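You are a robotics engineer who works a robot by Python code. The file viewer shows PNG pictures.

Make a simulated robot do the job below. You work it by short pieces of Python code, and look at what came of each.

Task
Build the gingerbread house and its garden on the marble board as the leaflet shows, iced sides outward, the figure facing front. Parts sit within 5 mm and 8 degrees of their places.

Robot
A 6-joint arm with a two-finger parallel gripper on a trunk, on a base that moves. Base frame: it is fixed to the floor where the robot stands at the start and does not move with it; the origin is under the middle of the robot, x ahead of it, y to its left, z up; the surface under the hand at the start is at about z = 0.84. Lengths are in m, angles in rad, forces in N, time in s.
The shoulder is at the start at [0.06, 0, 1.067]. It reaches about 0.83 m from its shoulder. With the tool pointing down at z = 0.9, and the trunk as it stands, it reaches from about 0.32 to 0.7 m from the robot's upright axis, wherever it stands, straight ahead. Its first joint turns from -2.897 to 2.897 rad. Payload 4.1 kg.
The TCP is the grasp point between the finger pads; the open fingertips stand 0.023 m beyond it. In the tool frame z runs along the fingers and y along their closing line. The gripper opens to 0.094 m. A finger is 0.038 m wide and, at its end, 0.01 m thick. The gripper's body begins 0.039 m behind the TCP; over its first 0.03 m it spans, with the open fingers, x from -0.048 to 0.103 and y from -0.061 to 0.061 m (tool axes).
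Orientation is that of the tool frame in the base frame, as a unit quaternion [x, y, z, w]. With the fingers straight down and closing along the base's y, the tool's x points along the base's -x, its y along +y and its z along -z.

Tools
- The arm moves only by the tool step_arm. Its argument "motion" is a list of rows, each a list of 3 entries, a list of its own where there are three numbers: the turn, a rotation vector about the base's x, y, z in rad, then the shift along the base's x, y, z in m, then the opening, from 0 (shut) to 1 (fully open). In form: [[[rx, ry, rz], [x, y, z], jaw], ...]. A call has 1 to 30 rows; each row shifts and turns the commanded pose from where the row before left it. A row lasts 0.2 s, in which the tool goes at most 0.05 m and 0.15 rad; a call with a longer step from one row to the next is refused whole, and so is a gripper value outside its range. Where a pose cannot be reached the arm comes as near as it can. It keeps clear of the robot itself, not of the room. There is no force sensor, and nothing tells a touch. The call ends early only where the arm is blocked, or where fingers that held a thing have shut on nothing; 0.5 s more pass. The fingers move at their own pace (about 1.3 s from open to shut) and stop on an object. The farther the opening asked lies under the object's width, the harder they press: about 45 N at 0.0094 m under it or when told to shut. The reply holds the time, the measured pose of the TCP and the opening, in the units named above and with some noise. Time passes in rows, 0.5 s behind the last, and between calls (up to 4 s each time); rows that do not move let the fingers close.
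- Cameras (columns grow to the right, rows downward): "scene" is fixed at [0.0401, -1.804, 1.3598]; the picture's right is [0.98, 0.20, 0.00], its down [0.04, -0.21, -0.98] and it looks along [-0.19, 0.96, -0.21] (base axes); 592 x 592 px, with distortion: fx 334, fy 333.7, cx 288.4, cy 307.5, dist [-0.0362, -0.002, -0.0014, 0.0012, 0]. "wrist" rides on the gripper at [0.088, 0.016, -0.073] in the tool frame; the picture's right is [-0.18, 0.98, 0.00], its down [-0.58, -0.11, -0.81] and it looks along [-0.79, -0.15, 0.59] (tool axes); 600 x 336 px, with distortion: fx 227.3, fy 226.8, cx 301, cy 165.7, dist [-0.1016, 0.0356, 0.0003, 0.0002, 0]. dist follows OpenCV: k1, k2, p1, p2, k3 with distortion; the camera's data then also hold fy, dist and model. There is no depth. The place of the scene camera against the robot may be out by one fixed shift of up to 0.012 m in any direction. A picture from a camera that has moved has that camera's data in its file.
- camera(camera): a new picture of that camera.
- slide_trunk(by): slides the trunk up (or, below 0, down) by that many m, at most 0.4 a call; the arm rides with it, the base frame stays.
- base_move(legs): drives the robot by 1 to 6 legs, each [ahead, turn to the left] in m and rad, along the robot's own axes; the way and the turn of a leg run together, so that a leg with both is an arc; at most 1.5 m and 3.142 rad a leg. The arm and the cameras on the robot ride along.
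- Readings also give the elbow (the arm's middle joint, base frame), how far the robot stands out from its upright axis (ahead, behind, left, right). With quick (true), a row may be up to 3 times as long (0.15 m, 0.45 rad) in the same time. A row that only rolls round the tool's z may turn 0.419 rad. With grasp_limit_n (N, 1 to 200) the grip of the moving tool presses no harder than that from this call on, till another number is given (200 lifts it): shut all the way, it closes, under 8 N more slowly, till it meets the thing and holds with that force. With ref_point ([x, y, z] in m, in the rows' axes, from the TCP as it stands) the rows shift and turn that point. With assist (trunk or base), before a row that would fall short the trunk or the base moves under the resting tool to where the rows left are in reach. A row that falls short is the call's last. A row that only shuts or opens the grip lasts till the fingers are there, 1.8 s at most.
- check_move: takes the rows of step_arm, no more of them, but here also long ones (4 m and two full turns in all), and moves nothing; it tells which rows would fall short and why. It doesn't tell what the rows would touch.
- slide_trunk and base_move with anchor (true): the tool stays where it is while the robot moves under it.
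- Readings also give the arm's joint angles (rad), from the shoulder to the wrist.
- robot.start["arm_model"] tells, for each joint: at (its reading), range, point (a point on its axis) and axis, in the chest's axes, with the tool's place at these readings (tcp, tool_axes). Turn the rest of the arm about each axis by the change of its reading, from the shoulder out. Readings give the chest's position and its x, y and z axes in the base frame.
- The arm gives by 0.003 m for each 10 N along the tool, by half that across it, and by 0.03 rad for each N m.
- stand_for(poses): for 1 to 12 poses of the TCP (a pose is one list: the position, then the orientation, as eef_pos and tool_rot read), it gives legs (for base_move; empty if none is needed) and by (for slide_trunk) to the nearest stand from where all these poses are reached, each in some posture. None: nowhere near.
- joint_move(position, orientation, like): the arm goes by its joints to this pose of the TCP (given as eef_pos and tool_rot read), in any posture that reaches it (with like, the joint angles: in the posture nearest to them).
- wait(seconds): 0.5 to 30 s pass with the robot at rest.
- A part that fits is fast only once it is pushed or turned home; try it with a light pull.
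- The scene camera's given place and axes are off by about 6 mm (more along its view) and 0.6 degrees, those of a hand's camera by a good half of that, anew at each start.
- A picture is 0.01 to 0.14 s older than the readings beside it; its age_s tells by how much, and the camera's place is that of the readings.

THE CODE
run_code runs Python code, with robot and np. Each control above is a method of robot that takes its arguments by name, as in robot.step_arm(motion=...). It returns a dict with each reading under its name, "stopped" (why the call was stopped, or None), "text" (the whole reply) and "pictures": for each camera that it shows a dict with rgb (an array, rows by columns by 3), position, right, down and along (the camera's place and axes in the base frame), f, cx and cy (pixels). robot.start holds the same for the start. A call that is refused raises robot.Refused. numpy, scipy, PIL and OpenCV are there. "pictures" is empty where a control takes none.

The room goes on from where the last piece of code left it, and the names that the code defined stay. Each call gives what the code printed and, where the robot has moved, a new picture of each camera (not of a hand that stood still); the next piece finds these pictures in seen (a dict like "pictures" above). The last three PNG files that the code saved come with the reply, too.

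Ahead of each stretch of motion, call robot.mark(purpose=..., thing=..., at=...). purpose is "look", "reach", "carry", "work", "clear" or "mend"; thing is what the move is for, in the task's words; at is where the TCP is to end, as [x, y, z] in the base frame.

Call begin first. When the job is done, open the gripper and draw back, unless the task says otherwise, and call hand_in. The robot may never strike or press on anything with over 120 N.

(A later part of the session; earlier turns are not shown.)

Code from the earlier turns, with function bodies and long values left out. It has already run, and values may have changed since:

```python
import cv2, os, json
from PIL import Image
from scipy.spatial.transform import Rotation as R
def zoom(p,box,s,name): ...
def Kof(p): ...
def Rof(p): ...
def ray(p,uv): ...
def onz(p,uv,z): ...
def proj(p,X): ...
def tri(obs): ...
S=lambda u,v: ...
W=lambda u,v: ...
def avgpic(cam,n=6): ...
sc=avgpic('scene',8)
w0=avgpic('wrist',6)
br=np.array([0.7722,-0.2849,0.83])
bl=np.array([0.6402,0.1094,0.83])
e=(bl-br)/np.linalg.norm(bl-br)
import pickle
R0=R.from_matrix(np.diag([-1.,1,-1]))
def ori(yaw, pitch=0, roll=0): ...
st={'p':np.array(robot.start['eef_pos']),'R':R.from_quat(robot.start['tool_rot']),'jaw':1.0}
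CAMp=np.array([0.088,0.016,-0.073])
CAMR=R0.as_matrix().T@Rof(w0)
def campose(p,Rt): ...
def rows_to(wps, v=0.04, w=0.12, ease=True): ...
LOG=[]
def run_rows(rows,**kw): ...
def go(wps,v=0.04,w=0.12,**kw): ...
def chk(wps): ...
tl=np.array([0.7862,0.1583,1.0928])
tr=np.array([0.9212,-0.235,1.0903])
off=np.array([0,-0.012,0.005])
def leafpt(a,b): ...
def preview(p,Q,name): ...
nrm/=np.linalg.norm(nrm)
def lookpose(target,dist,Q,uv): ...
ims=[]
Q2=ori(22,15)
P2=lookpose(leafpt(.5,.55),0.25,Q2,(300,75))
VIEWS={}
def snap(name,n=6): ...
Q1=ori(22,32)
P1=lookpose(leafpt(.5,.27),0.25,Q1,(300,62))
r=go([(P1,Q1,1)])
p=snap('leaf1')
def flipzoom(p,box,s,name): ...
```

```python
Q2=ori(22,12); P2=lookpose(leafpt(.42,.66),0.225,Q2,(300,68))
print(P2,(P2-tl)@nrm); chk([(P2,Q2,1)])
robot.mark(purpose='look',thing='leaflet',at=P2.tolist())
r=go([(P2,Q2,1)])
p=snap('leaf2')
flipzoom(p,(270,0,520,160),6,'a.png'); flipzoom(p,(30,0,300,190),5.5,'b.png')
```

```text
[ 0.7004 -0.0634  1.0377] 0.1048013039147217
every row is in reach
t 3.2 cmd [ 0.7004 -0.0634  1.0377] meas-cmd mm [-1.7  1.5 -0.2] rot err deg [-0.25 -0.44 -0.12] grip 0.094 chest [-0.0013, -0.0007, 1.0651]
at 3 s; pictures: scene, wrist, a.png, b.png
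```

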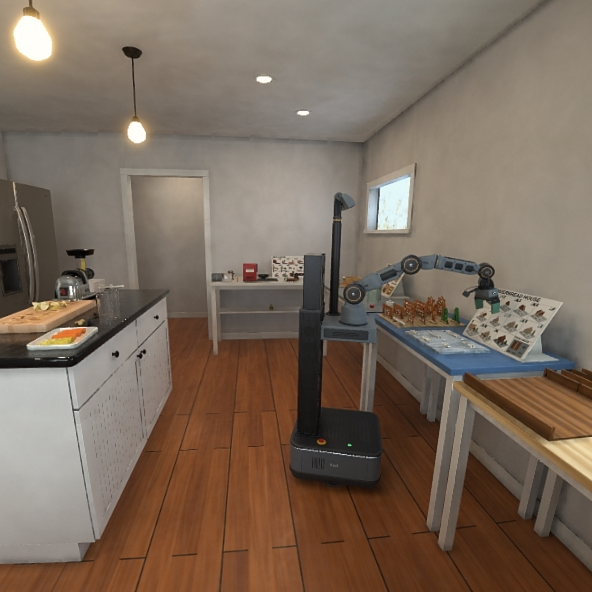

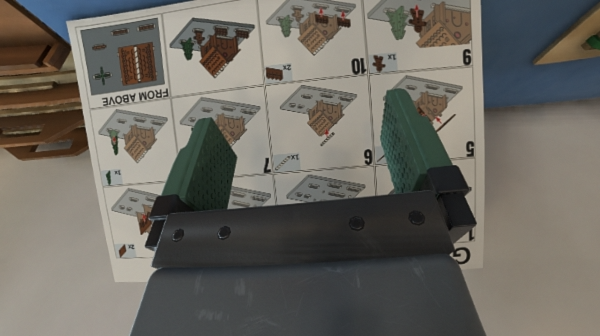

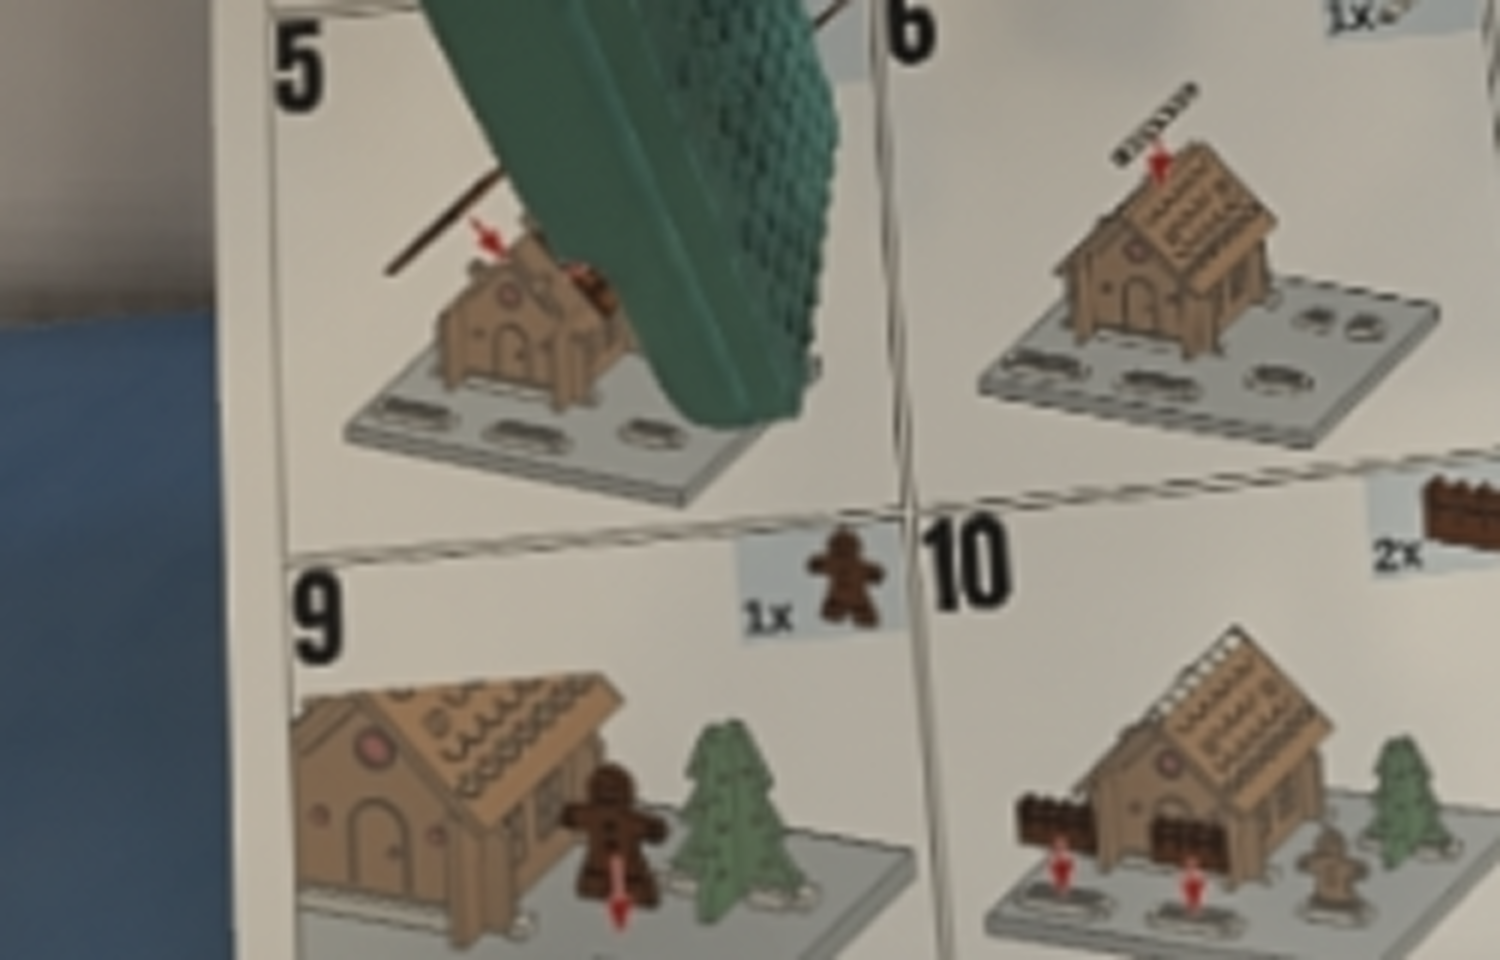

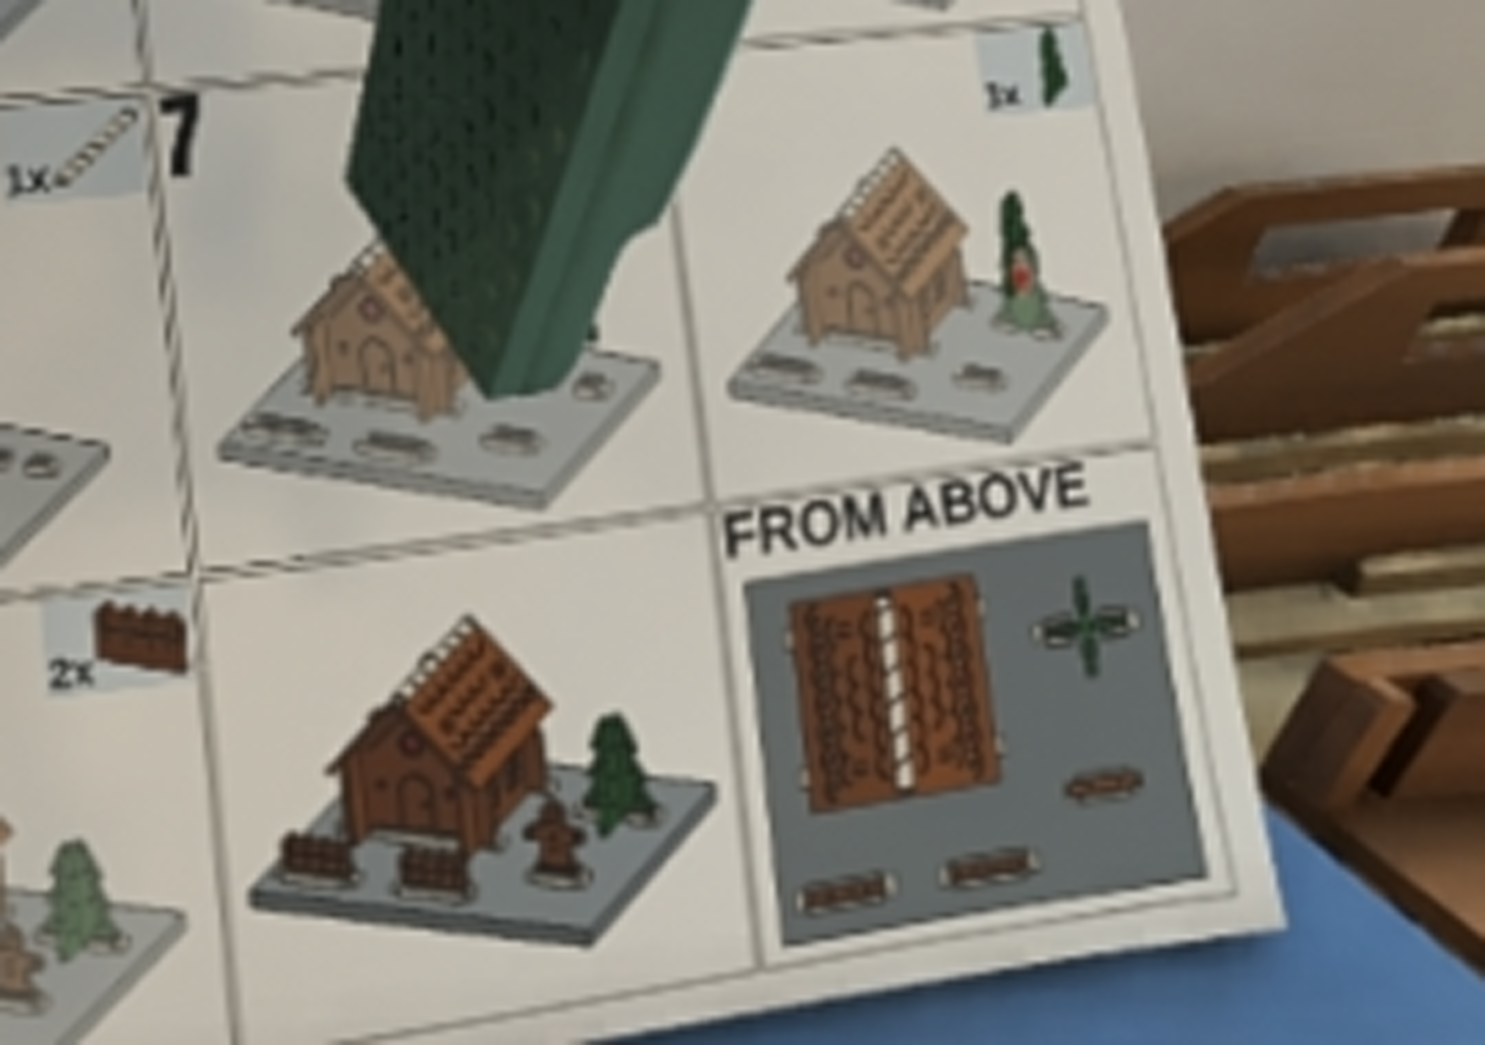

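```python
for i in range(4):
    rr=robot.camera(camera='wrist'); q=rr['pictures']['wrist']; print(q['position'],q['right'],q['along'],[k for k in rr])
print(LOG[-1])
AM=robot.start['arm_model']
def fk_chest(q):
    T=np.eye(4)
    for i in range(7):
        ax=np.array(AM['axis'][i]); 
        if np.linalg.norm(ax)==0: continue
        pt=np.array(AM['point'][i]); M=np.eye(4); M[:3,:3]=R.from_rotvec(ax/np.linalg.norm(ax)*(q[i]-AM['at'][i])).as_matrix(); M[:3,3]=pt-M[:3,:3]@pt
        T=T@M
    return T[:3,:3]@np.array(AM['tcp'])+T[:3,3], R.from_matrix(T[:3,:3]@np.array(AM['tool_axes']).T)
for nm,rd in (('w0',robot.start),('leaf1',LOG[0]),('leaf2',LOG[1])):
    a,b=fk_chest(rd['joint angles']); C=np.array(rd['chest axes']).T
    v=VIEWS[nm]; Q=R.from_quat(rd['tool_rot'])
    Qc=R.from_matrix(Rof(v)@CAMR.T)
    print(nm,C@a+rd['chest position'],rd['eef_pos'],v['cmd_p'],Qc.inv().apply(v['position']-np.array(rd['eef_pos'])),np.degrees((Qc*Q.inv()).as_rotvec()),np.degrees((R.from_matrix(C)*b*Q.inv()).as_rotvec()))
def rectify(p,O,ex,ey,w,h,res):
    xs=(np.arange(int(w/res))+.5)*res; ys=(np.arange(int(h/res))+.5)*res
    X=np.array(O)+xs[None,:,None]*np.array(ex)+ys[:,None,None]*np.array(ey)
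    uv=proj(p,X.reshape(-1,3)).reshape(len(ys),len(xs),2).astype(np.float32)
    return cv2.remap(p['rgb'],uv[...,0],uv[...,1],cv2.INTER_CUBIC)
ex=(tr-tl)/np.linalg.norm(tr-tl); ey=(bl-tl)/np.linalg.norm(bl-tl)
Image.fromarray(rectify(VIEWS['leaf2'],leafpt(.7,.62),ex,ey,.14,.12,.00012)).save('a.png')
```

```text
[ 0.5992 -0.0842  1.0912] [-0.2002  0.9791  0.035 ] [ 0.8906  0.1967 -0.4099] ['stopped', 'text', 'taken', 'pictures']
[ 0.5992 -0.0842  1.0912] [-0.2002  0.9791  0.035 ] [ 0.8906  0.1967 -0.4099] ['stopped', 'text', 'taken', 'pictures']
[ 0.5992 -0.0842  1.0912] [-0.2002  0.9791  0.035 ] [ 0.8906  0.1967 -0.4099] ['stopped', 'text', 'taken', 'pictures']
[ 0.5992 -0.0842  1.0912] [-0.2002  0.9791  0.035 ] [ 0.8906  0.1967 -0.4099] ['stopped', 'text', 'taken', 'pictures']
{'stopped': None, 'text': "clock: 3.2\neef_pos: [0.6987, -0.0619, 1.0375]\ntool_rot: [-0.189, 0.976, 0.017, 0.106]\ngrip_width: 0.094\njoint angles: [0.124, 0.92, 0.0, 0.806, 0.105, 1.227, -0.534]\nelbow: [0.3277, -0.0353, 1.2243]\njoints allow a turn about the tool's z of: [3.491, -2.443]\ntrunk travel left (down, up): [-0.497, 0.093]\nrobot x, y, heading: [0.0013, -0.0009, -0.003]\nstands out: [0.741, 0.255, 0.291, 0.268]\nchest position: [-0.0013, -0.0007, 1.0651]\nchest axes: [[1.0, 0.0, 0.0005], [0.0, 1.0, 0.0001], [-0.0005, -0.0001, 1.0]]", 'clock': 3.2, 'eef_pos': [0.6987, -0.0619, 1.0375], 'tool_rot': [-0.189, 0.976, 0.017, 0.106], 'grip_width': 0.094, 'joint angles': [0.124, 0.92, 0.0, 0.806, 0.105, 1.227, -0.534], 'elbow': [0.3277, -0.0353, 1.2243], "joints allow a turn about the tool's z of": [3.491, -2.443], 'trunk travel left (down, up)': [-0.497, 0.093], 'robot x, y, heading': [0.0013, -0.0009, -0.003], 'stands out': [0.741, 0.255, 0.291, 0.268], 'chest position': [-0.0013, -0.0007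, 1.0651], 'chest axes': [[1.0, 0.0, 0.0005], [0.0, 1.0, 0.0001], [-0.0005, -0.0001, 1.0]]}
w0 [ 0.4217 -0.0852  1.1375] [0.4228, -0.0852, 1.1393] [ 0.4228 -0.0852  1.1393] [ 0.0867  0.0183 -0.0721] [-0.      0.      0.1146] [-0.0044 -0.035   0.1118]
leaf1 [ 0.7139 -0.0945  1.1318] [0.7148, -0.0939, 1.134] [ 0.7162 -0.0951  1.1338] [ 0.0874  0.0176 -0.0732] [ 0.0847  0.1114 -0.0492] [-0.0529  0.043  -0.1406]
leaf2 [ 0.698  -0.0628  1.0365] [0.6987, -0.0619, 1.0375] [ 0.7004 -0.0634  1.0377] [ 0.087   0.0163 -0.0738] [0.2223 0.1949 0.0392] [0.0717 0.0502 0.0857]
at 3 s; pictures: a.png
```

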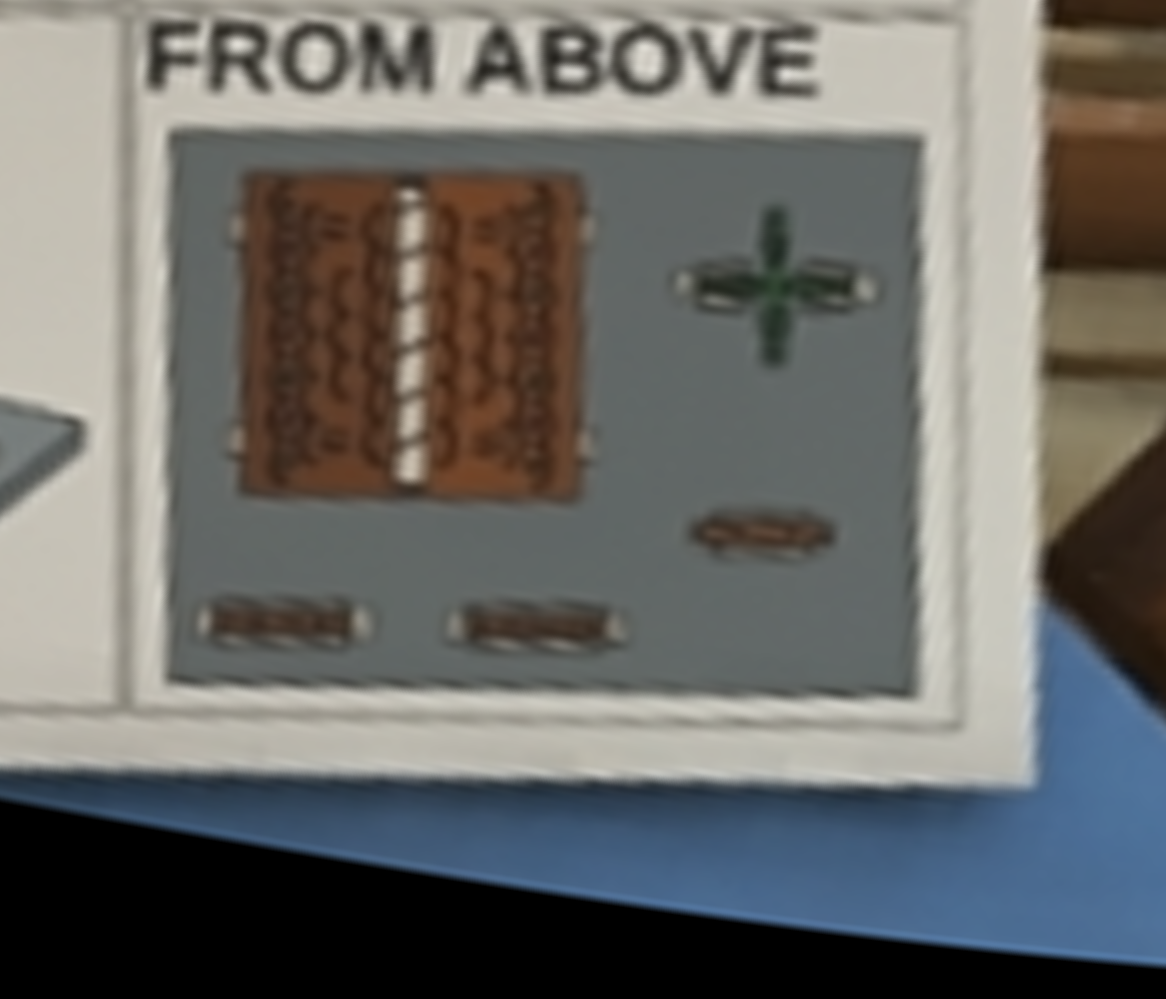

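```python
l2=VIEWS['leaf2']
print(tri([(w0,W(620,405)),(l2,(66,21))]))
print(tri([(w0,W(1223,302)),(l2,(531,64))]))
TH=np.radians(18.5)
def toT(X):
    X=np.array(X,float); return R.from_euler('z',-TH).apply(X)
def toB(X): return R.from_euler('z',TH).apply(np.array(X,float))
print('board',toT(onz(w0,[W(465,93),W(693,342),W(1087,189)],0.85)))
print('rack',toT(onz(w0,[W(1223,302),W(1290,198),W(1432,152),W(1272,268),W(1320,105),W(1495,35)],0.843)))
print('table',toT(onz(w0,[W(280,150),W(437,0)],0.835)))
S2=lambda u,v:(370+(u+.5)/13-.5,285+(v+.5)/13-.5)
print(toT(onz(sc,[S2(95,380),S2(372,550),S2(1250,515),S2(160,375),S2(285,435),S2(420,435),S2(550,505),S2(710,505),S2(1015,503),S2(1160,495),S2(930,455)],0.843)))
S3=lambda u,v:(270+(u+.5)/3-.5,180+(v+.5)/3-.5)
def ony(p,uv,y):
    d=ray(p,uv); t=(y-p['position'][1])/d[:,1]; return p['position']+d*t[:,None]
print(ony(sc,[S3(318,455),S3(318,490),S3(155,445)],-0.12), ony(sc,[S3(312,408)],0.12))
zoom(sc,(300,290,420,360),10,'a.png')
```

```text
(array([ 0.7963, -0.3034,  0.8356]), [array([-0.2,  0.4]), array([ 0.8, -0.7])])
(array([0.7435, 0.2947, 0.8398]), [array([0.7, 1. ]), array([-0.3, -1.9])])
board [[ 0.3428 -0.4021  0.85  ]
 [ 0.6019 -0.4034  0.85  ]
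 [ 0.6035 -0.0674  0.85  ]]
rack [[0.7899 0.0399 0.843 ]
 [0.6894 0.0739 0.843 ]
 [0.6931 0.1506 0.843 ]
 [0.7641 0.0739 0.843 ]
 [0.6149 0.0763 0.843 ]
 [0.6166 0.1473 0.843 ]]
table [[ 0.3013 -0.5602  0.835 ]
 [ 0.3003 -0.3824  0.835 ]]
[[0.3386 0.3877 0.843 ]
 [0.3342 0.0513 0.843 ]
 [0.7662 0.0532 0.843 ]
 [0.377  0.3943 0.843 ]
 [0.3865 0.2606 0.843 ]
 [0.4531 0.2517 0.843 ]
 [0.4517 0.1149 0.843 ]
 [0.5259 0.1048 0.843 ]
 [0.6701 0.0886 0.843 ]
 [0.7471 0.0928 0.843 ]
 [0.6826 0.1796 0.843 ]]
[[ 0.1561 -0.12    0.8862]
 [ 0.1595 -0.12    0.8243]
 [-0.1201 -0.12    0.889 ]] [[0.1564 0.12   0.9115]]
at 3 s; pictures: a.png
```

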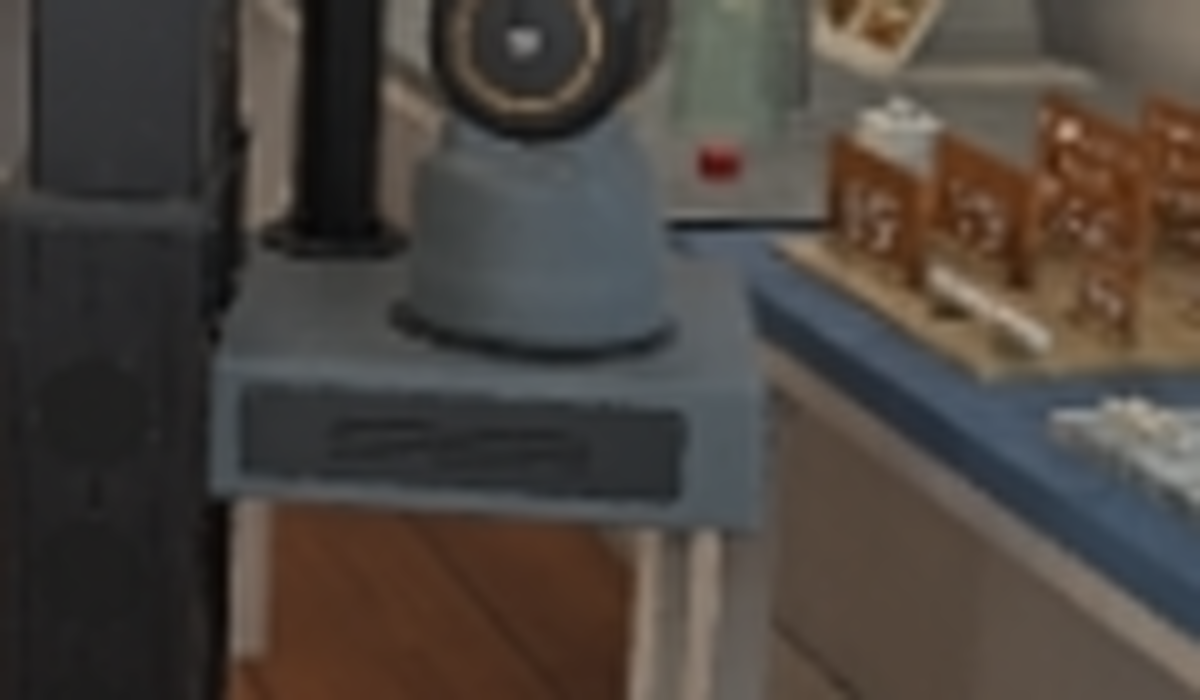

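```python
def oriT(yaw,pitch=0,roll=0): return ori(np.degrees(TH)+yaw,pitch,roll)
def run_rows(rows,**kw):
    for i in range(0,len(rows),30):
        ch=rows[i:i+30]
        r=robot.step_arm(motion=ch,**kw)
        for a,b,c in ch:
            st['p']=st['p']+np.array(b); st['R']=R.from_rotvec(a)*st['R']; st['jaw']=c
        logit(r)
        if r['stopped']: print('STOPPED',r['text']); break
    print('t',r['clock'],'cmdT',toT(st['p']),'meas-cmd mm(T)',np.round(toT(np.array(r['eef_pos'])-st['p'])*1e3,1),'rot err deg',np.round(np.degrees(toT((R.from_quat(r['tool_rot'])*st['R'].inv()).as_rotvec())),2),'grip',r['grip_width'],'chest',r['chest position'],'q',r['joint angles'])
    return r
def logit(r):
    d={k:v for k,v in r.items() if k!='pictures'}
    if 'wrist' in r['pictures']: d['cam']={k:v for k,v in r['pictures']['wrist'].items() if k!='rgb'}
    d['cmd_p']=st['p'].copy(); d['cmd_R']=st['R']; LOG.append(d)
P3=toB([0.43,0.19,1.07]); Q3=oriT(10,-8)
wp=[(toB([0.56,-0.15,1.08]),oriT(5,5),1),(P3,Q3,1)]
chk(wp)
robot.mark(purpose='look',thing='gingerbread parts in the rack',at=P3.tolist())
r=go(wp,v=0.048)
p=snap('rack1')
flipzoom(p,(250,0,550,200),5,'a.png'); flipzoom(p,(30,0,330,200),5,'b.png')
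print(r['pictures'].keys(),LOG[-1].get('cam'),p['position'])
```

```text
every row is in reach
t 6.1 cmdT [0.43 0.19 1.07] meas-cmd mm(T) [ 0.4  1.1 -0.1] rot err deg [0.03 0.04 0.04] grip 0.094 chest [-0.0008, -0.0007, 1.065] q [-0.819, 0.312, 0.0, 1.691, 0.047, 1.271, 0.302]
dict_keys([]) None [0.2713 0.2957 1.1542]
at 6 s; pictures: scene, wrist, a.png, b.png
```

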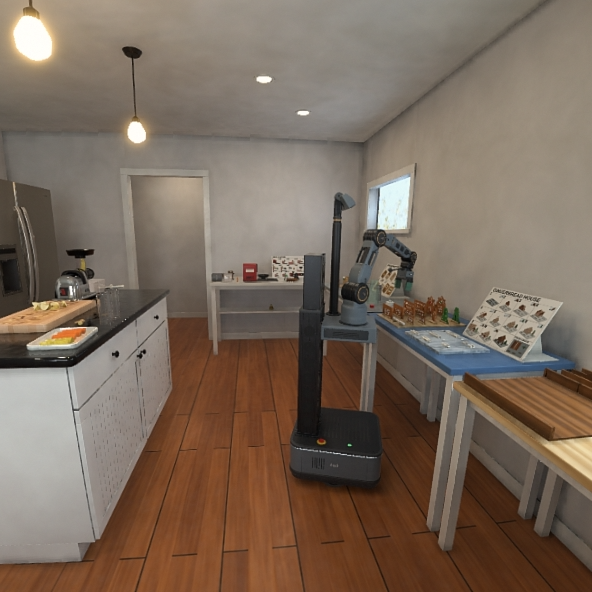

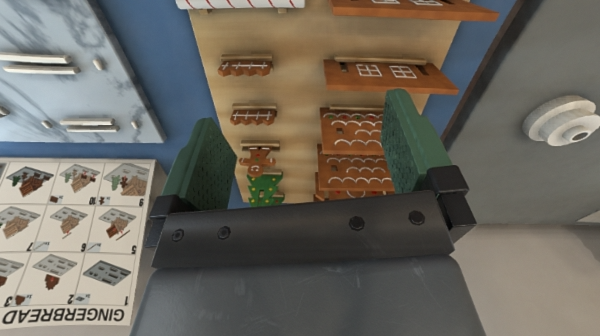

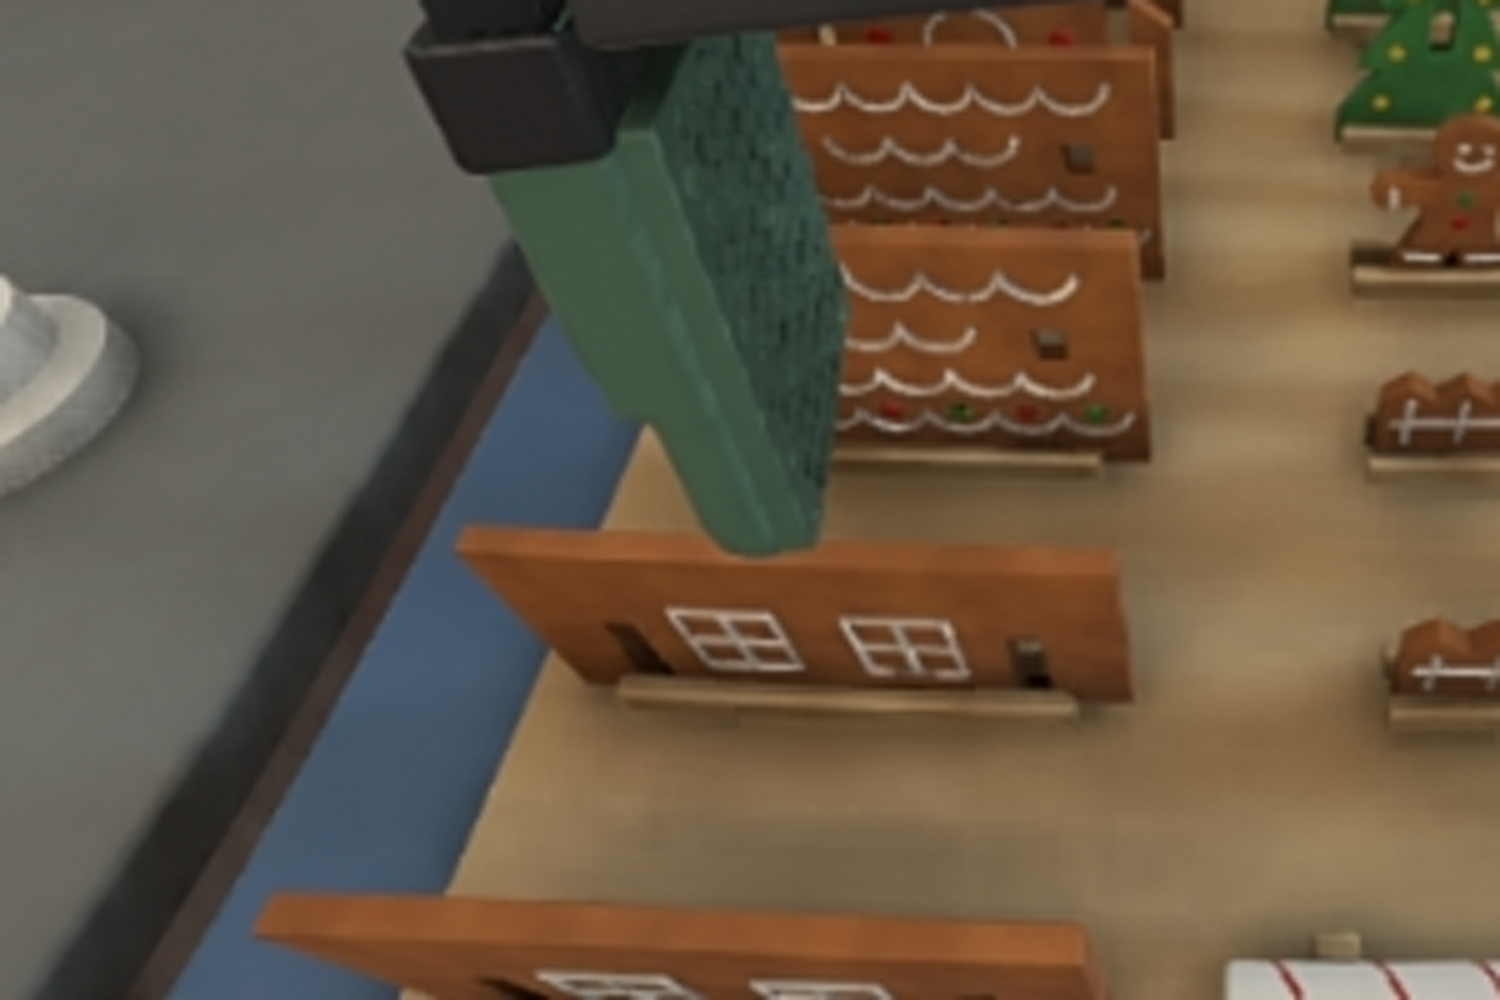

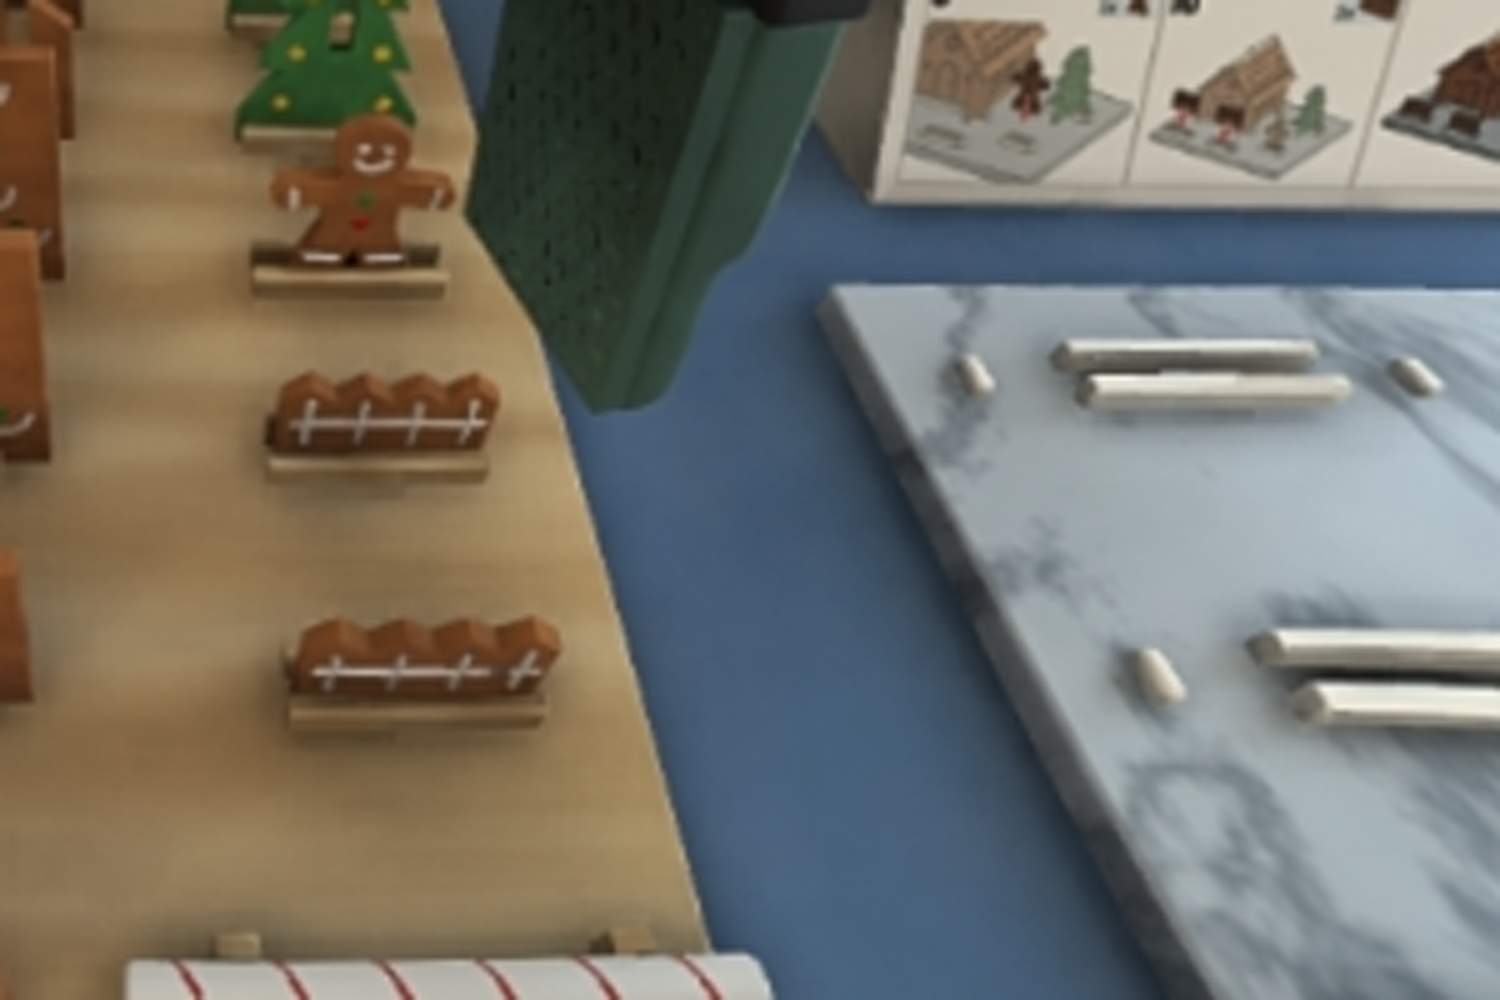

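```python
def FZ(box,s): return lambda U,V:(box[2]-(U+.5)/s-.5,box[3]-(V+.5)/s-.5)
r1=VIEWS['rack1']; A=FZ((250,0,550,200),5); B=FZ((30,0,330,200),5)
def T3(obs,n=''):
    X,e=tri(obs); print(n,toT(X),e); return toT(X)
T3([(w0,W(1087,189)),(r1,B(833,286))],'board FL')
T3([(w0,W(1040,159)),(r1,B(975,375))],'stop BL')
T3([(w0,W(824,247)),(r1,B(1417,377))],'stop BR')
T3([(w0,W(1018,11)),(r1,B(1158,677))],'stop FL')
T3([(w0,W(1437,91)),(r1,B(359,223))],'red')
T3([(w0,W(1453,99)),(r1,B(365,201))],'green')
T3([(w0,W(1411,174)),(r1,B(281,102))],'yellow')
T3([(l2,(483,268)),(r1,(129,336))],'leaf tl approx')
print(toT(onz(r1,[A(1133,701),A(585,684),A(1152,461),A(1165,278),A(1174,137),A(1183,25)],0.845)))
rd=LOG[-1]; Qc=R.from_matrix(Rof(r1)@CAMR.T); a,b=fk_chest(rd['joint angles']); C=np.array(rd['chest axes']).T
print(C@a+rd['chest position'],rd['eef_pos'],st['p'],Qc.inv().apply(r1['position']-np.array(rd['eef_pos'])),np.degrees((Qc*st['R'].inv()).as_rotvec()))
```

```text
board FL [ 0.6049 -0.0673  0.8507] [array([0.2, 0.8]), array([-0. , -0.8])]
stop BL [ 0.5606 -0.0961  0.8566] [array([0.2, 0.9]), array([-0.1, -0.9])]
stop BR [ 0.5566 -0.2534  0.8604] [array([0.3, 0.8]), array([-0.2, -0.9])]
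stop FL [ 0.4601 -0.0945  0.8574] [array([0. , 0.1]), array([-0. , -0.1])]
red [0.6142 0.1112 0.873 ] [array([0.1, 0.7]), array([-0. , -0.5])]
green [0.614  0.111  0.8842] [array([0.1, 0.6]), array([-0. , -0.5])]
yellow [0.6885 0.1297 0.8624] [array([0.3, 0.9]), array([-0. , -0.8])]
leaf tl approx [ 0.8171 -0.1075  1.112 ] [array([1.6, 7.5]), array([ 2.7, -5.2])]
[[0.4648 0.2148 0.845 ]
 [0.4653 0.3638 0.845 ]
 [0.5388 0.213  0.845 ]
 [0.6133 0.2119 0.845 ]
 [0.6875 0.2114 0.845 ]
 [0.7621 0.21   0.845 ]]
[0.3458 0.3174 1.0675] [0.3475, 0.3178, 1.0699] [0.3475 0.3166 1.07  ] [ 0.0885  0.0172 -0.0727] [0.1133 0.0485 0.0401]
at 6 s; pictures: none, as the robot has not moved
```

```python
print(seen['wrist']['position'],seen['wrist']['along'],r1['position'],r1['along'])
q=robot.camera(camera='wrist')['pictures']['wrist']; print(q['position'],q['along'])
for i in range(2):
    r=robot.wait(seconds=0.5); q=robot.camera(camera='wrist')['pictures']['wrist']; print(r['clock'],r['eef_pos'],r['tool_rot'],r['joint angles'],r['chest position'],r['robot x, y, heading'],q['position'],q['along'],q['right'])
```

```text
[0.2713 0.2957 1.1542] [ 0.6877  0.206  -0.6961] [0.2713 0.2957 1.1542] [ 0.6877  0.206  -0.6961]
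[0.2713 0.2957 1.1542] [ 0.6877  0.206  -0.6961]
6.6 [0.3478, 0.3177, 1.0703] [-0.247, 0.967, -0.017, -0.068] [-0.819, 0.312, 0.0, 1.689, 0.044, 1.272, 0.304] [-0.0008, -0.0006, 1.065] [0.0013, -0.0009, -0.003] [0.2715 0.2958 1.1547] [ 0.6882  0.2048 -0.696 ] [-0.3108  0.9501 -0.0277]
7.1 [0.3479, 0.3177, 1.0703] [-0.247, 0.967, -0.017, -0.068] [-0.817, 0.312, 0.0, 1.689, 0.044, 1.272, 0.304] [-0.0008, -0.0005, 1.065] [0.0013, -0.0009, -0.003] [0.2715 0.2958 1.1547] [ 0.6882  0.2048 -0.696 ] [-0.3108  0.95   -0.0277]
at 7 s; pictures: scene, wrist
```

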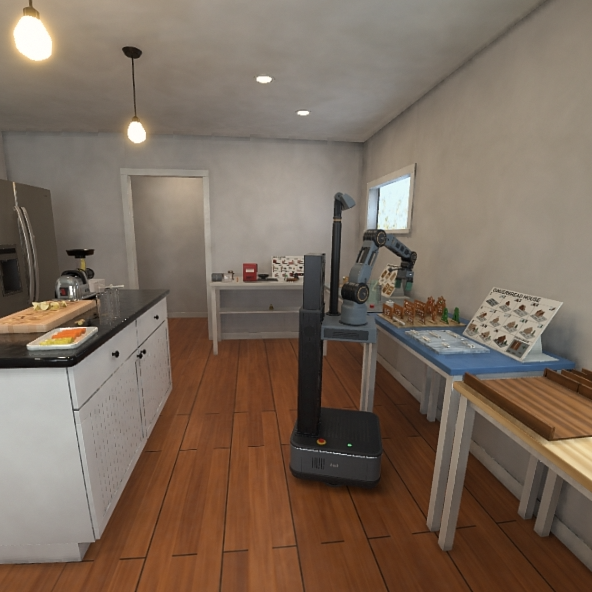

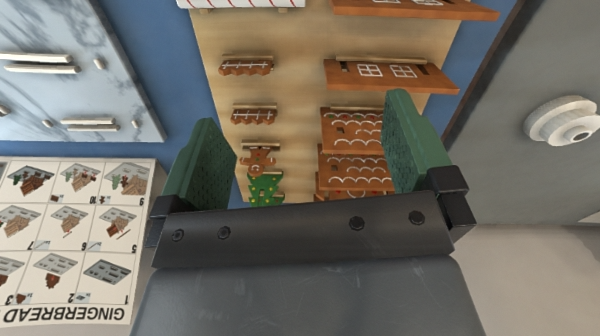

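```python
logit(r); r1b=snap('rack1b')
def onu(p,uv,u):
    d=toT(ray(p,uv)); o=toT(p['position']); t=(u-o[0])/d[:,0]; return o+d*t[:,None]
def onv(p,uv,v):
    d=toT(ray(p,uv)); o=toT(p['position']); t=(v-o[1])/d[:,1]; return o+d*t[:,None]
print('wall2',onu(r1,[A(1133,701),A(585,684),A(1120,575),A(456,550),A(1010,638),A(1040,638),A(606,624),A(636,624)],0.465))
print('wall2 top',toT(onz(r1,[A(1120,575),A(1116,548),A(456,550),A(468,527)],0.915)))
print('roof1',onu(r1,[A(1152,461),A(1139,246),A(1031,329),A(1064,329),A(1036,358),A(1068,358)],0.539))
print('roof2',onu(r1,[A(1165,278),A(1155,60),A(1062,145),A(1093,145),A(1066,173),A(1097,173)],0.6135))
print('fence',onu(r1,[B(292,695),B(300,645),B(560,645),B(330,640),B(540,640)],0.465))
print('fig',onu(r1,[B(375,125),B(272,195),B(455,195)],0.614))
print('tree',onu(w0,[W(1290,198),W(1432,152),W(1437,262),W(1478,240),W(1400,212)],0.689))
EU,EV,EZ=toB([1,0,0]),toB([0,1,0]),np.array([0,0,1.])
Image.fromarray(rectify(w0,toB([0.689,0.17,0.96]),-EV,-EZ,.12,.12,.0002)).save('a.png')
Image.fromarray(rectify(VIEWS['leaf1'],leafpt(.25,.05)+np.array([0.024,-0.006,0]),ex,ey,.33,.125,.0002)).save('b.png')
```

```text
wall2 [[0.465  0.2148 0.8444]
 [0.465  0.3634 0.8457]
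 [0.465  0.2142 0.9191]
 [0.465  0.3622 0.9222]
 [0.465  0.2426 0.8846]
 [0.465  0.2354 0.8849]
 [0.465  0.3419 0.8857]
 [0.465  0.3341 0.8863]]
wall2 top [[0.467  0.2146 0.915 ]
 [0.4735 0.2159 0.915 ]
 [0.4685 0.3674 0.915 ]
 [0.4743 0.3672 0.915 ]]
roof1 [[0.539  0.213  0.8447]
 [0.539  0.2131 0.9447]
 [0.539  0.2434 0.9108]
 [0.539  0.2345 0.911 ]
 [0.539  0.2434 0.8977]
 [0.539  0.2346 0.8979]]
roof2 [[0.6135 0.212  0.8448]
 [0.6135 0.2127 0.9438]
 [0.6135 0.2431 0.909 ]
 [0.6135 0.2332 0.9091]
 [0.6135 0.2428 0.8966]
 [0.6135 0.2328 0.8968]]
fence [[0.465  0.1458 0.8488]
 [0.465  0.1479 0.8817]
 [0.465  0.0819 0.8791]
 [0.465  0.141  0.8845]
 [0.465  0.088  0.8824]]
fig [[0.614  0.1136 0.9195]
 [0.614  0.1427 0.8877]
 [0.614  0.0813 0.8887]]
tree [[0.689  0.0737 0.8433]
 [0.689  0.1472 0.8468]
 [0.689  0.1012 0.9371]
 [0.689  0.1216 0.9295]
 [0.689  0.1103 0.8892]]
at 7 s; pictures: a.png, b.png
```

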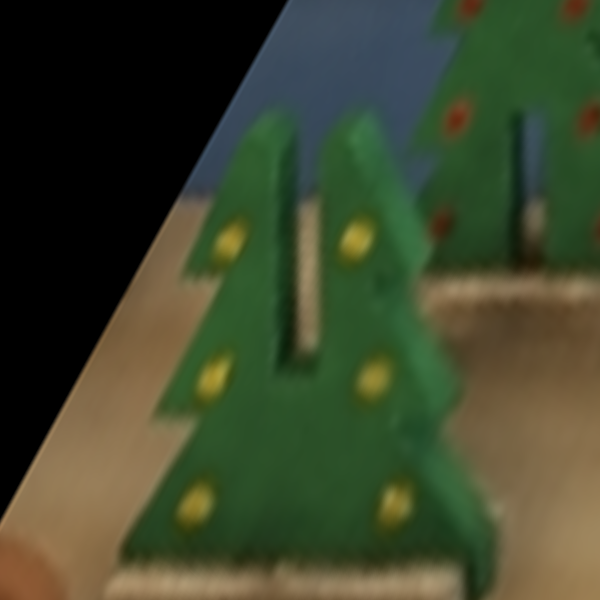

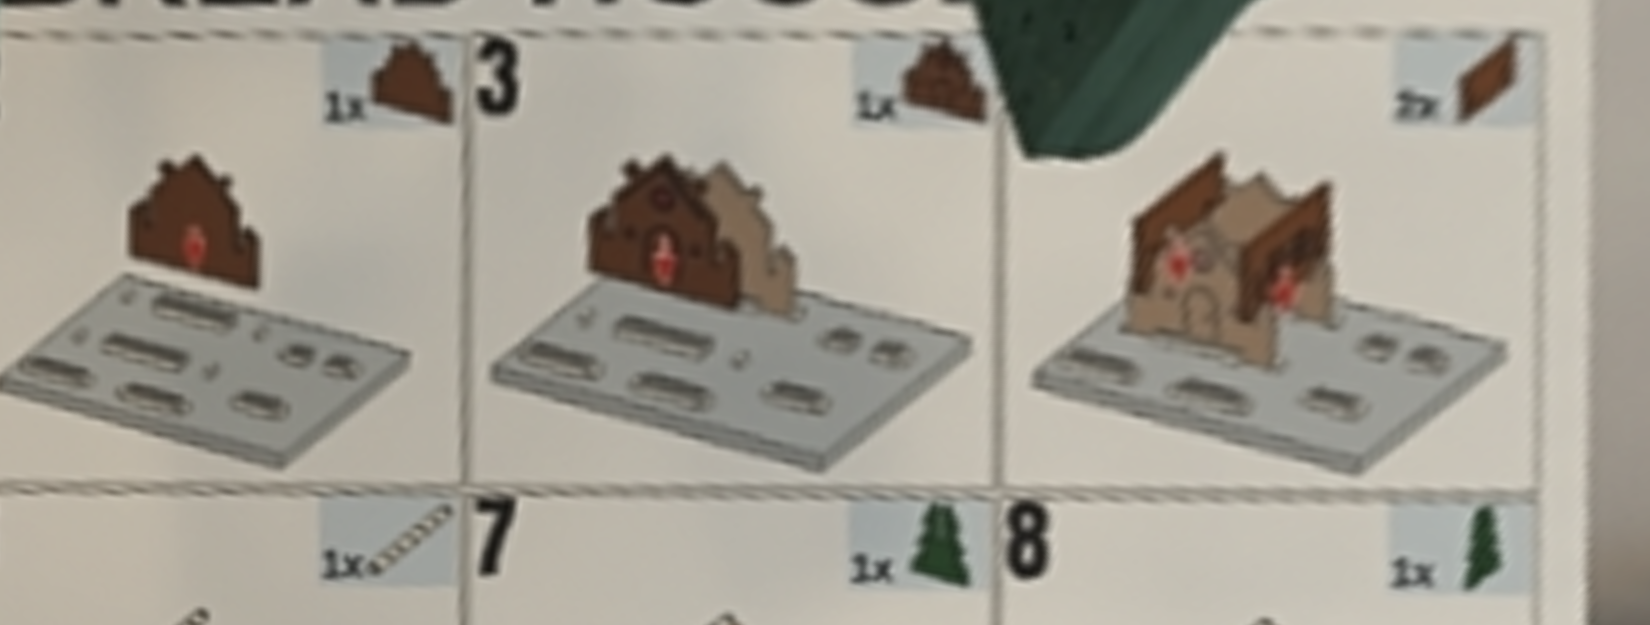

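```python
print('table left end',toT(onz(r1,[A(140,990),A(545,320)],0.835)))
print('white thing',toT(onz(r1,[(523,128),(560,125),(595,105)],0.85)))
T3([(r1,(579,137)),(sc,S2(260,200))],'lid top')
print('legs right',toT(onz(sc,[S3(470,1045),S3(490,1055),S3(506,1050),S3(503,1100),S3(545,1107)],0.0)))
print('base bottom',(onz(sc,[S3(60,870),S3(85,895),S3(300,925),S3(330,905)],0.03)))
print('base top',(onz(sc,[S3(62,780),S3(85,808),S3(200,822),S3(300,832),S3(325,825),S3(336,805),S3(327,720),S3(305,698),S3(160,685)],0.22)))
def drawT(p,pts,im,s,box,col=(255,0,0),closed=False,flip=False):
    uv=proj(p,toB(pts))
    if flip: uv=(np.array(box[2:])-uv-.5)*s-.5
    else: uv=(uv-np.array(box[:2])+.5)*s-.5
    cv2.polylines(im,[np.round(uv*16).astype(np.int32)],closed,col,1,cv2.LINE_AA,4)
box=(280,290,480,560); s=4
im=cv2.resize(sc['rgb'][box[1]:box[3],box[0]:box[2]],None,fx=s,fy=s,interpolation=cv2.INTER_CUBIC)
for (u,v) in ((0.3,0.43),(0.3,-0.56)): drawT(sc,[[u,v,0],[u,v,0.835]],im,s,box)
for z in (0.03,0.22): drawT(sc,toT([[-.255,-.268,z],[.255,-.268,z],[.255,.268,z],[-.255,.268,z]]),im,s,box,(0,255,0),True)
Image.fromarray(im).save('a.png')
```

```text
table left end [[0.3965 0.4456 0.835 ]
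 [0.597  0.4348 0.835 ]]
white thing [[0.5658 0.5601 0.85  ]
 [0.5588 0.6162 0.85  ]
 [0.5229 0.6332 0.85  ]]
lid top [0.5368 0.6044 0.8933] [array([13.1, -7.7]), array([ 1.9, -0. ])]
legs right [[ 0.2823 -0.5158  0.    ]
 [ 0.3038 -0.5384  0.    ]
 [ 0.3339 -0.5335  0.    ]
 [ 0.2804 -0.6166  0.    ]
 [ 0.3359 -0.6376  0.    ]]
base bottom [[-0.2826 -0.1499  0.03  ]
 [-0.2233 -0.209   0.03  ]
 [ 0.1702 -0.2122  0.03  ]
 [ 0.2266 -0.1498  0.03  ]]
base top [[-0.2814 -0.1362  0.22  ]
 [-0.2238 -0.213   0.22  ]
 [-0.0153 -0.2134  0.22  ]
 [ 0.1593 -0.2088  0.22  ]
 [ 0.2038 -0.1807  0.22  ]
 [ 0.2271 -0.1174  0.22  ]
 [ 0.2287  0.181   0.22  ]
 [ 0.1866  0.2656  0.22  ]
 [-0.133   0.2627  0.22  ]]
at 7 s; pictures: a.png
```

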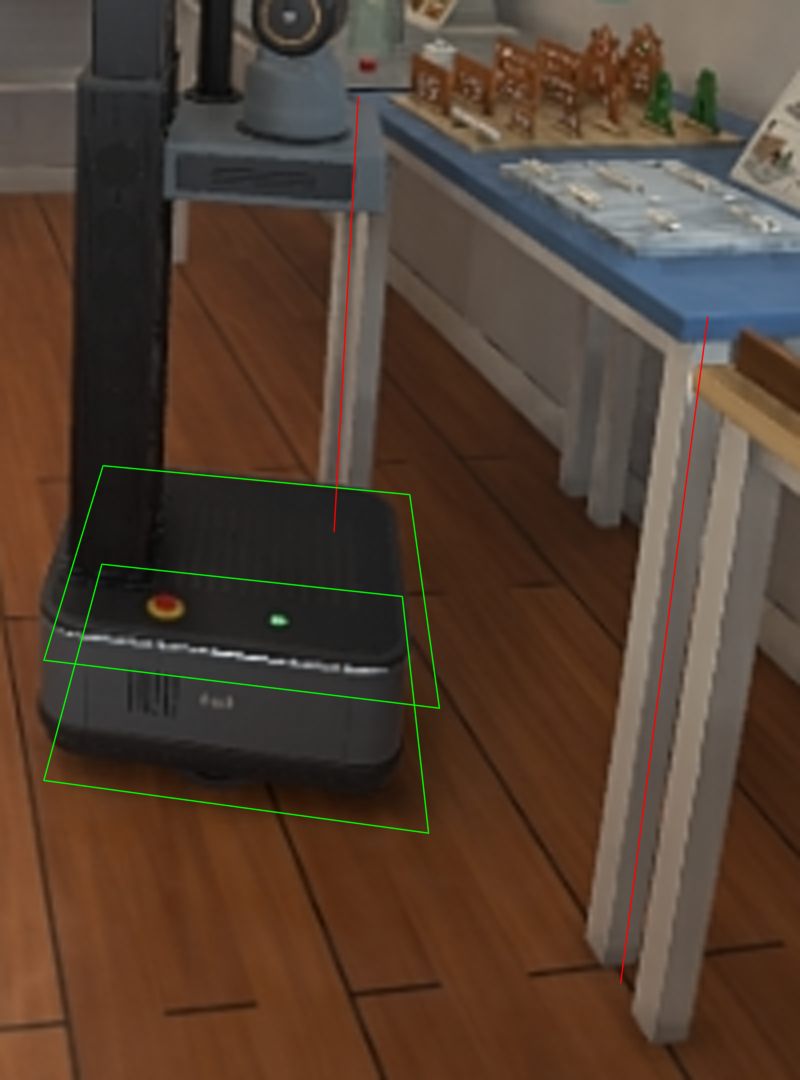

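```python
robot.mark(purpose='reach',thing='back gable',at=(st['p']+[0,0,0.085]).tolist())
r=robot.slide_trunk(by=0.085); print(r['text']); st['p']=st['p']+[0,0,0.085]; logit(r)
snap('rack2')
r=robot.base_move(legs=[[0,1.111],[0.141,0],[0,-0.785]],anchor=True); print(r['text']); logit(r)
p=snap('rack3')
Image.fromarray(np.vstack([VIEWS['rack2']['rgb'],p['rgb']])).save('a.png')
```

```text
clock: 8.7
eef_pos: [0.3477, 0.3174, 1.1533]
tool_rot: [-0.247, 0.967, -0.017, -0.068]
grip_width: 0.094
joint angles: [-0.819, 0.312, 0.0, 1.689, 0.044, 1.272, 0.304]
elbow: [0.1492, 0.0935, 1.4354]
trunk travel left (down, up): [-0.582, 0.008]
robot x, y, heading: [0.0013, -0.0009, -0.003]
stands out: [0.426, 0.255, 0.385, 0.268]
chest position: [0.0002, 0.0001, 1.1511]
chest axes: [[1.0, 0.0, 0.0], [0.0, 1.0, -0.0002], [0.0, 0.0002, 1.0]]
clock: 27.9
eef_pos: [0.3488, 0.3152, 1.1528]
tool_rot: [-0.242, 0.968, -0.017, -0.066]
grip_width: 0.094
joint angles: [-0.309, -0.117, 0.0, 2.208, 0.017, 1.187, 0.129]
elbow: [0.1186, 0.1424, 1.4656]
trunk travel left (down, up): [-0.581, 0.009]
robot x, y, heading: [0.0617, 0.1291, 0.316]
stands out: [0.406, 0.256, 0.291, 0.268]
chest position: [0.0622, 0.1269, 1.151]
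chest axes: [[0.9496, 0.3135, 0.0], [-0.3135, 0.9496, -0.0001], [-0.0001, 0.0001, 1.0]]
at 28 s; pictures: scene, wrist, a.png
```

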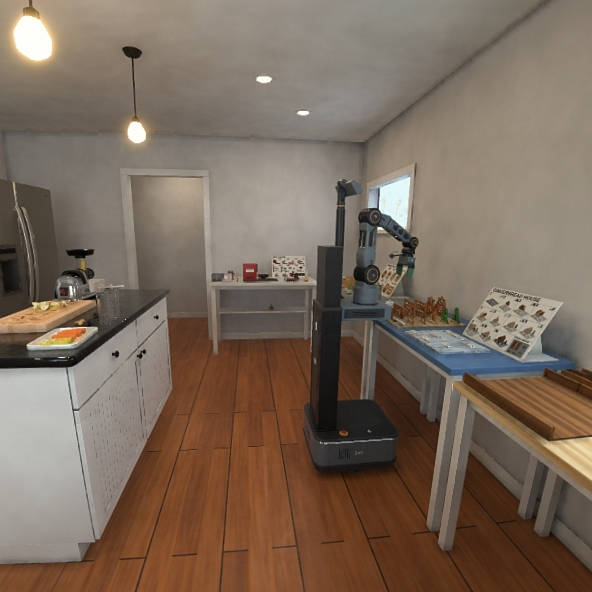

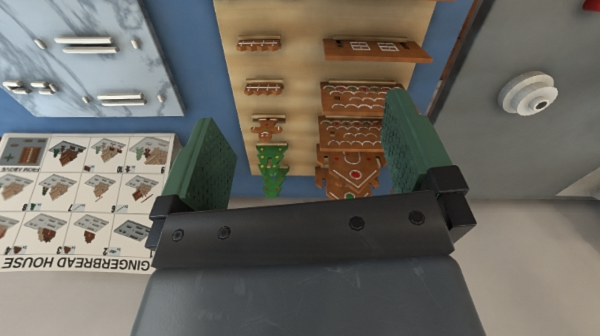

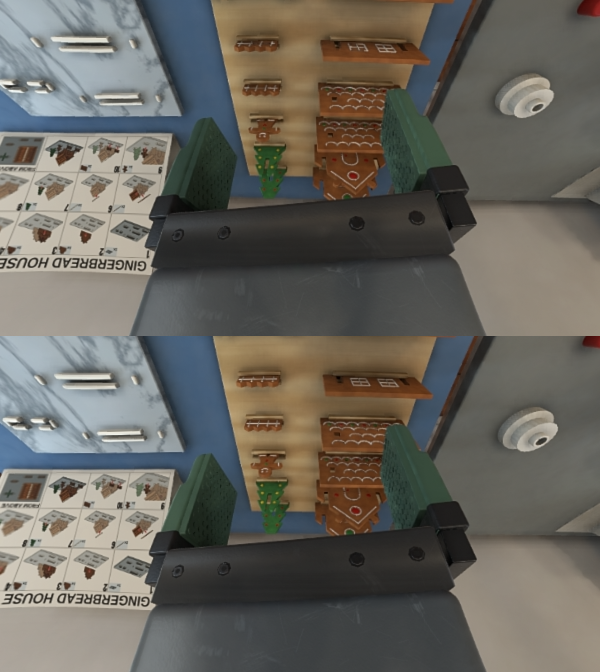

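```python
def Rcam(p): return R.from_matrix(Rof(p)@CAMR.T)
st['p']=np.array(r['eef_pos']); st['R']=R.from_quat(r['tool_rot'])
P=toB([0.635,0.275,1.065]); Q=oriT(10,11)
chk([(P,Q,1),(toB([0.768,0.287,1.03]),oriT(90),.4),(toB([0.768,0.287,0.96]),None,.4),(toB([0.768,0.287,1.1]),None,.4)])
robot.mark(purpose='reach',thing='back gable',at=toB([0.768,0.287,0.96]).tolist())
r=go([(P,Q,1)],v=0.045)
p=snap('gab1')
flipzoom(p,(150,0,450,200),5,'a.png'); flipzoom(p,(0,0,250,170),6,'b.png')
```

```text
every row is in reach
t 29.7 cmdT [0.635 0.275 1.065] meas-cmd mm(T) [-0.7  0.3  1.3] rot err deg [-0.17  0.12 -0.02] grip 0.094 chest [0.0624, 0.1272, 1.1509] q [-0.37, 0.496, 0.0, 1.705, -0.056, 0.754, 0.229]
at 30 s; pictures: scene, wrist, a.png, b.png
```

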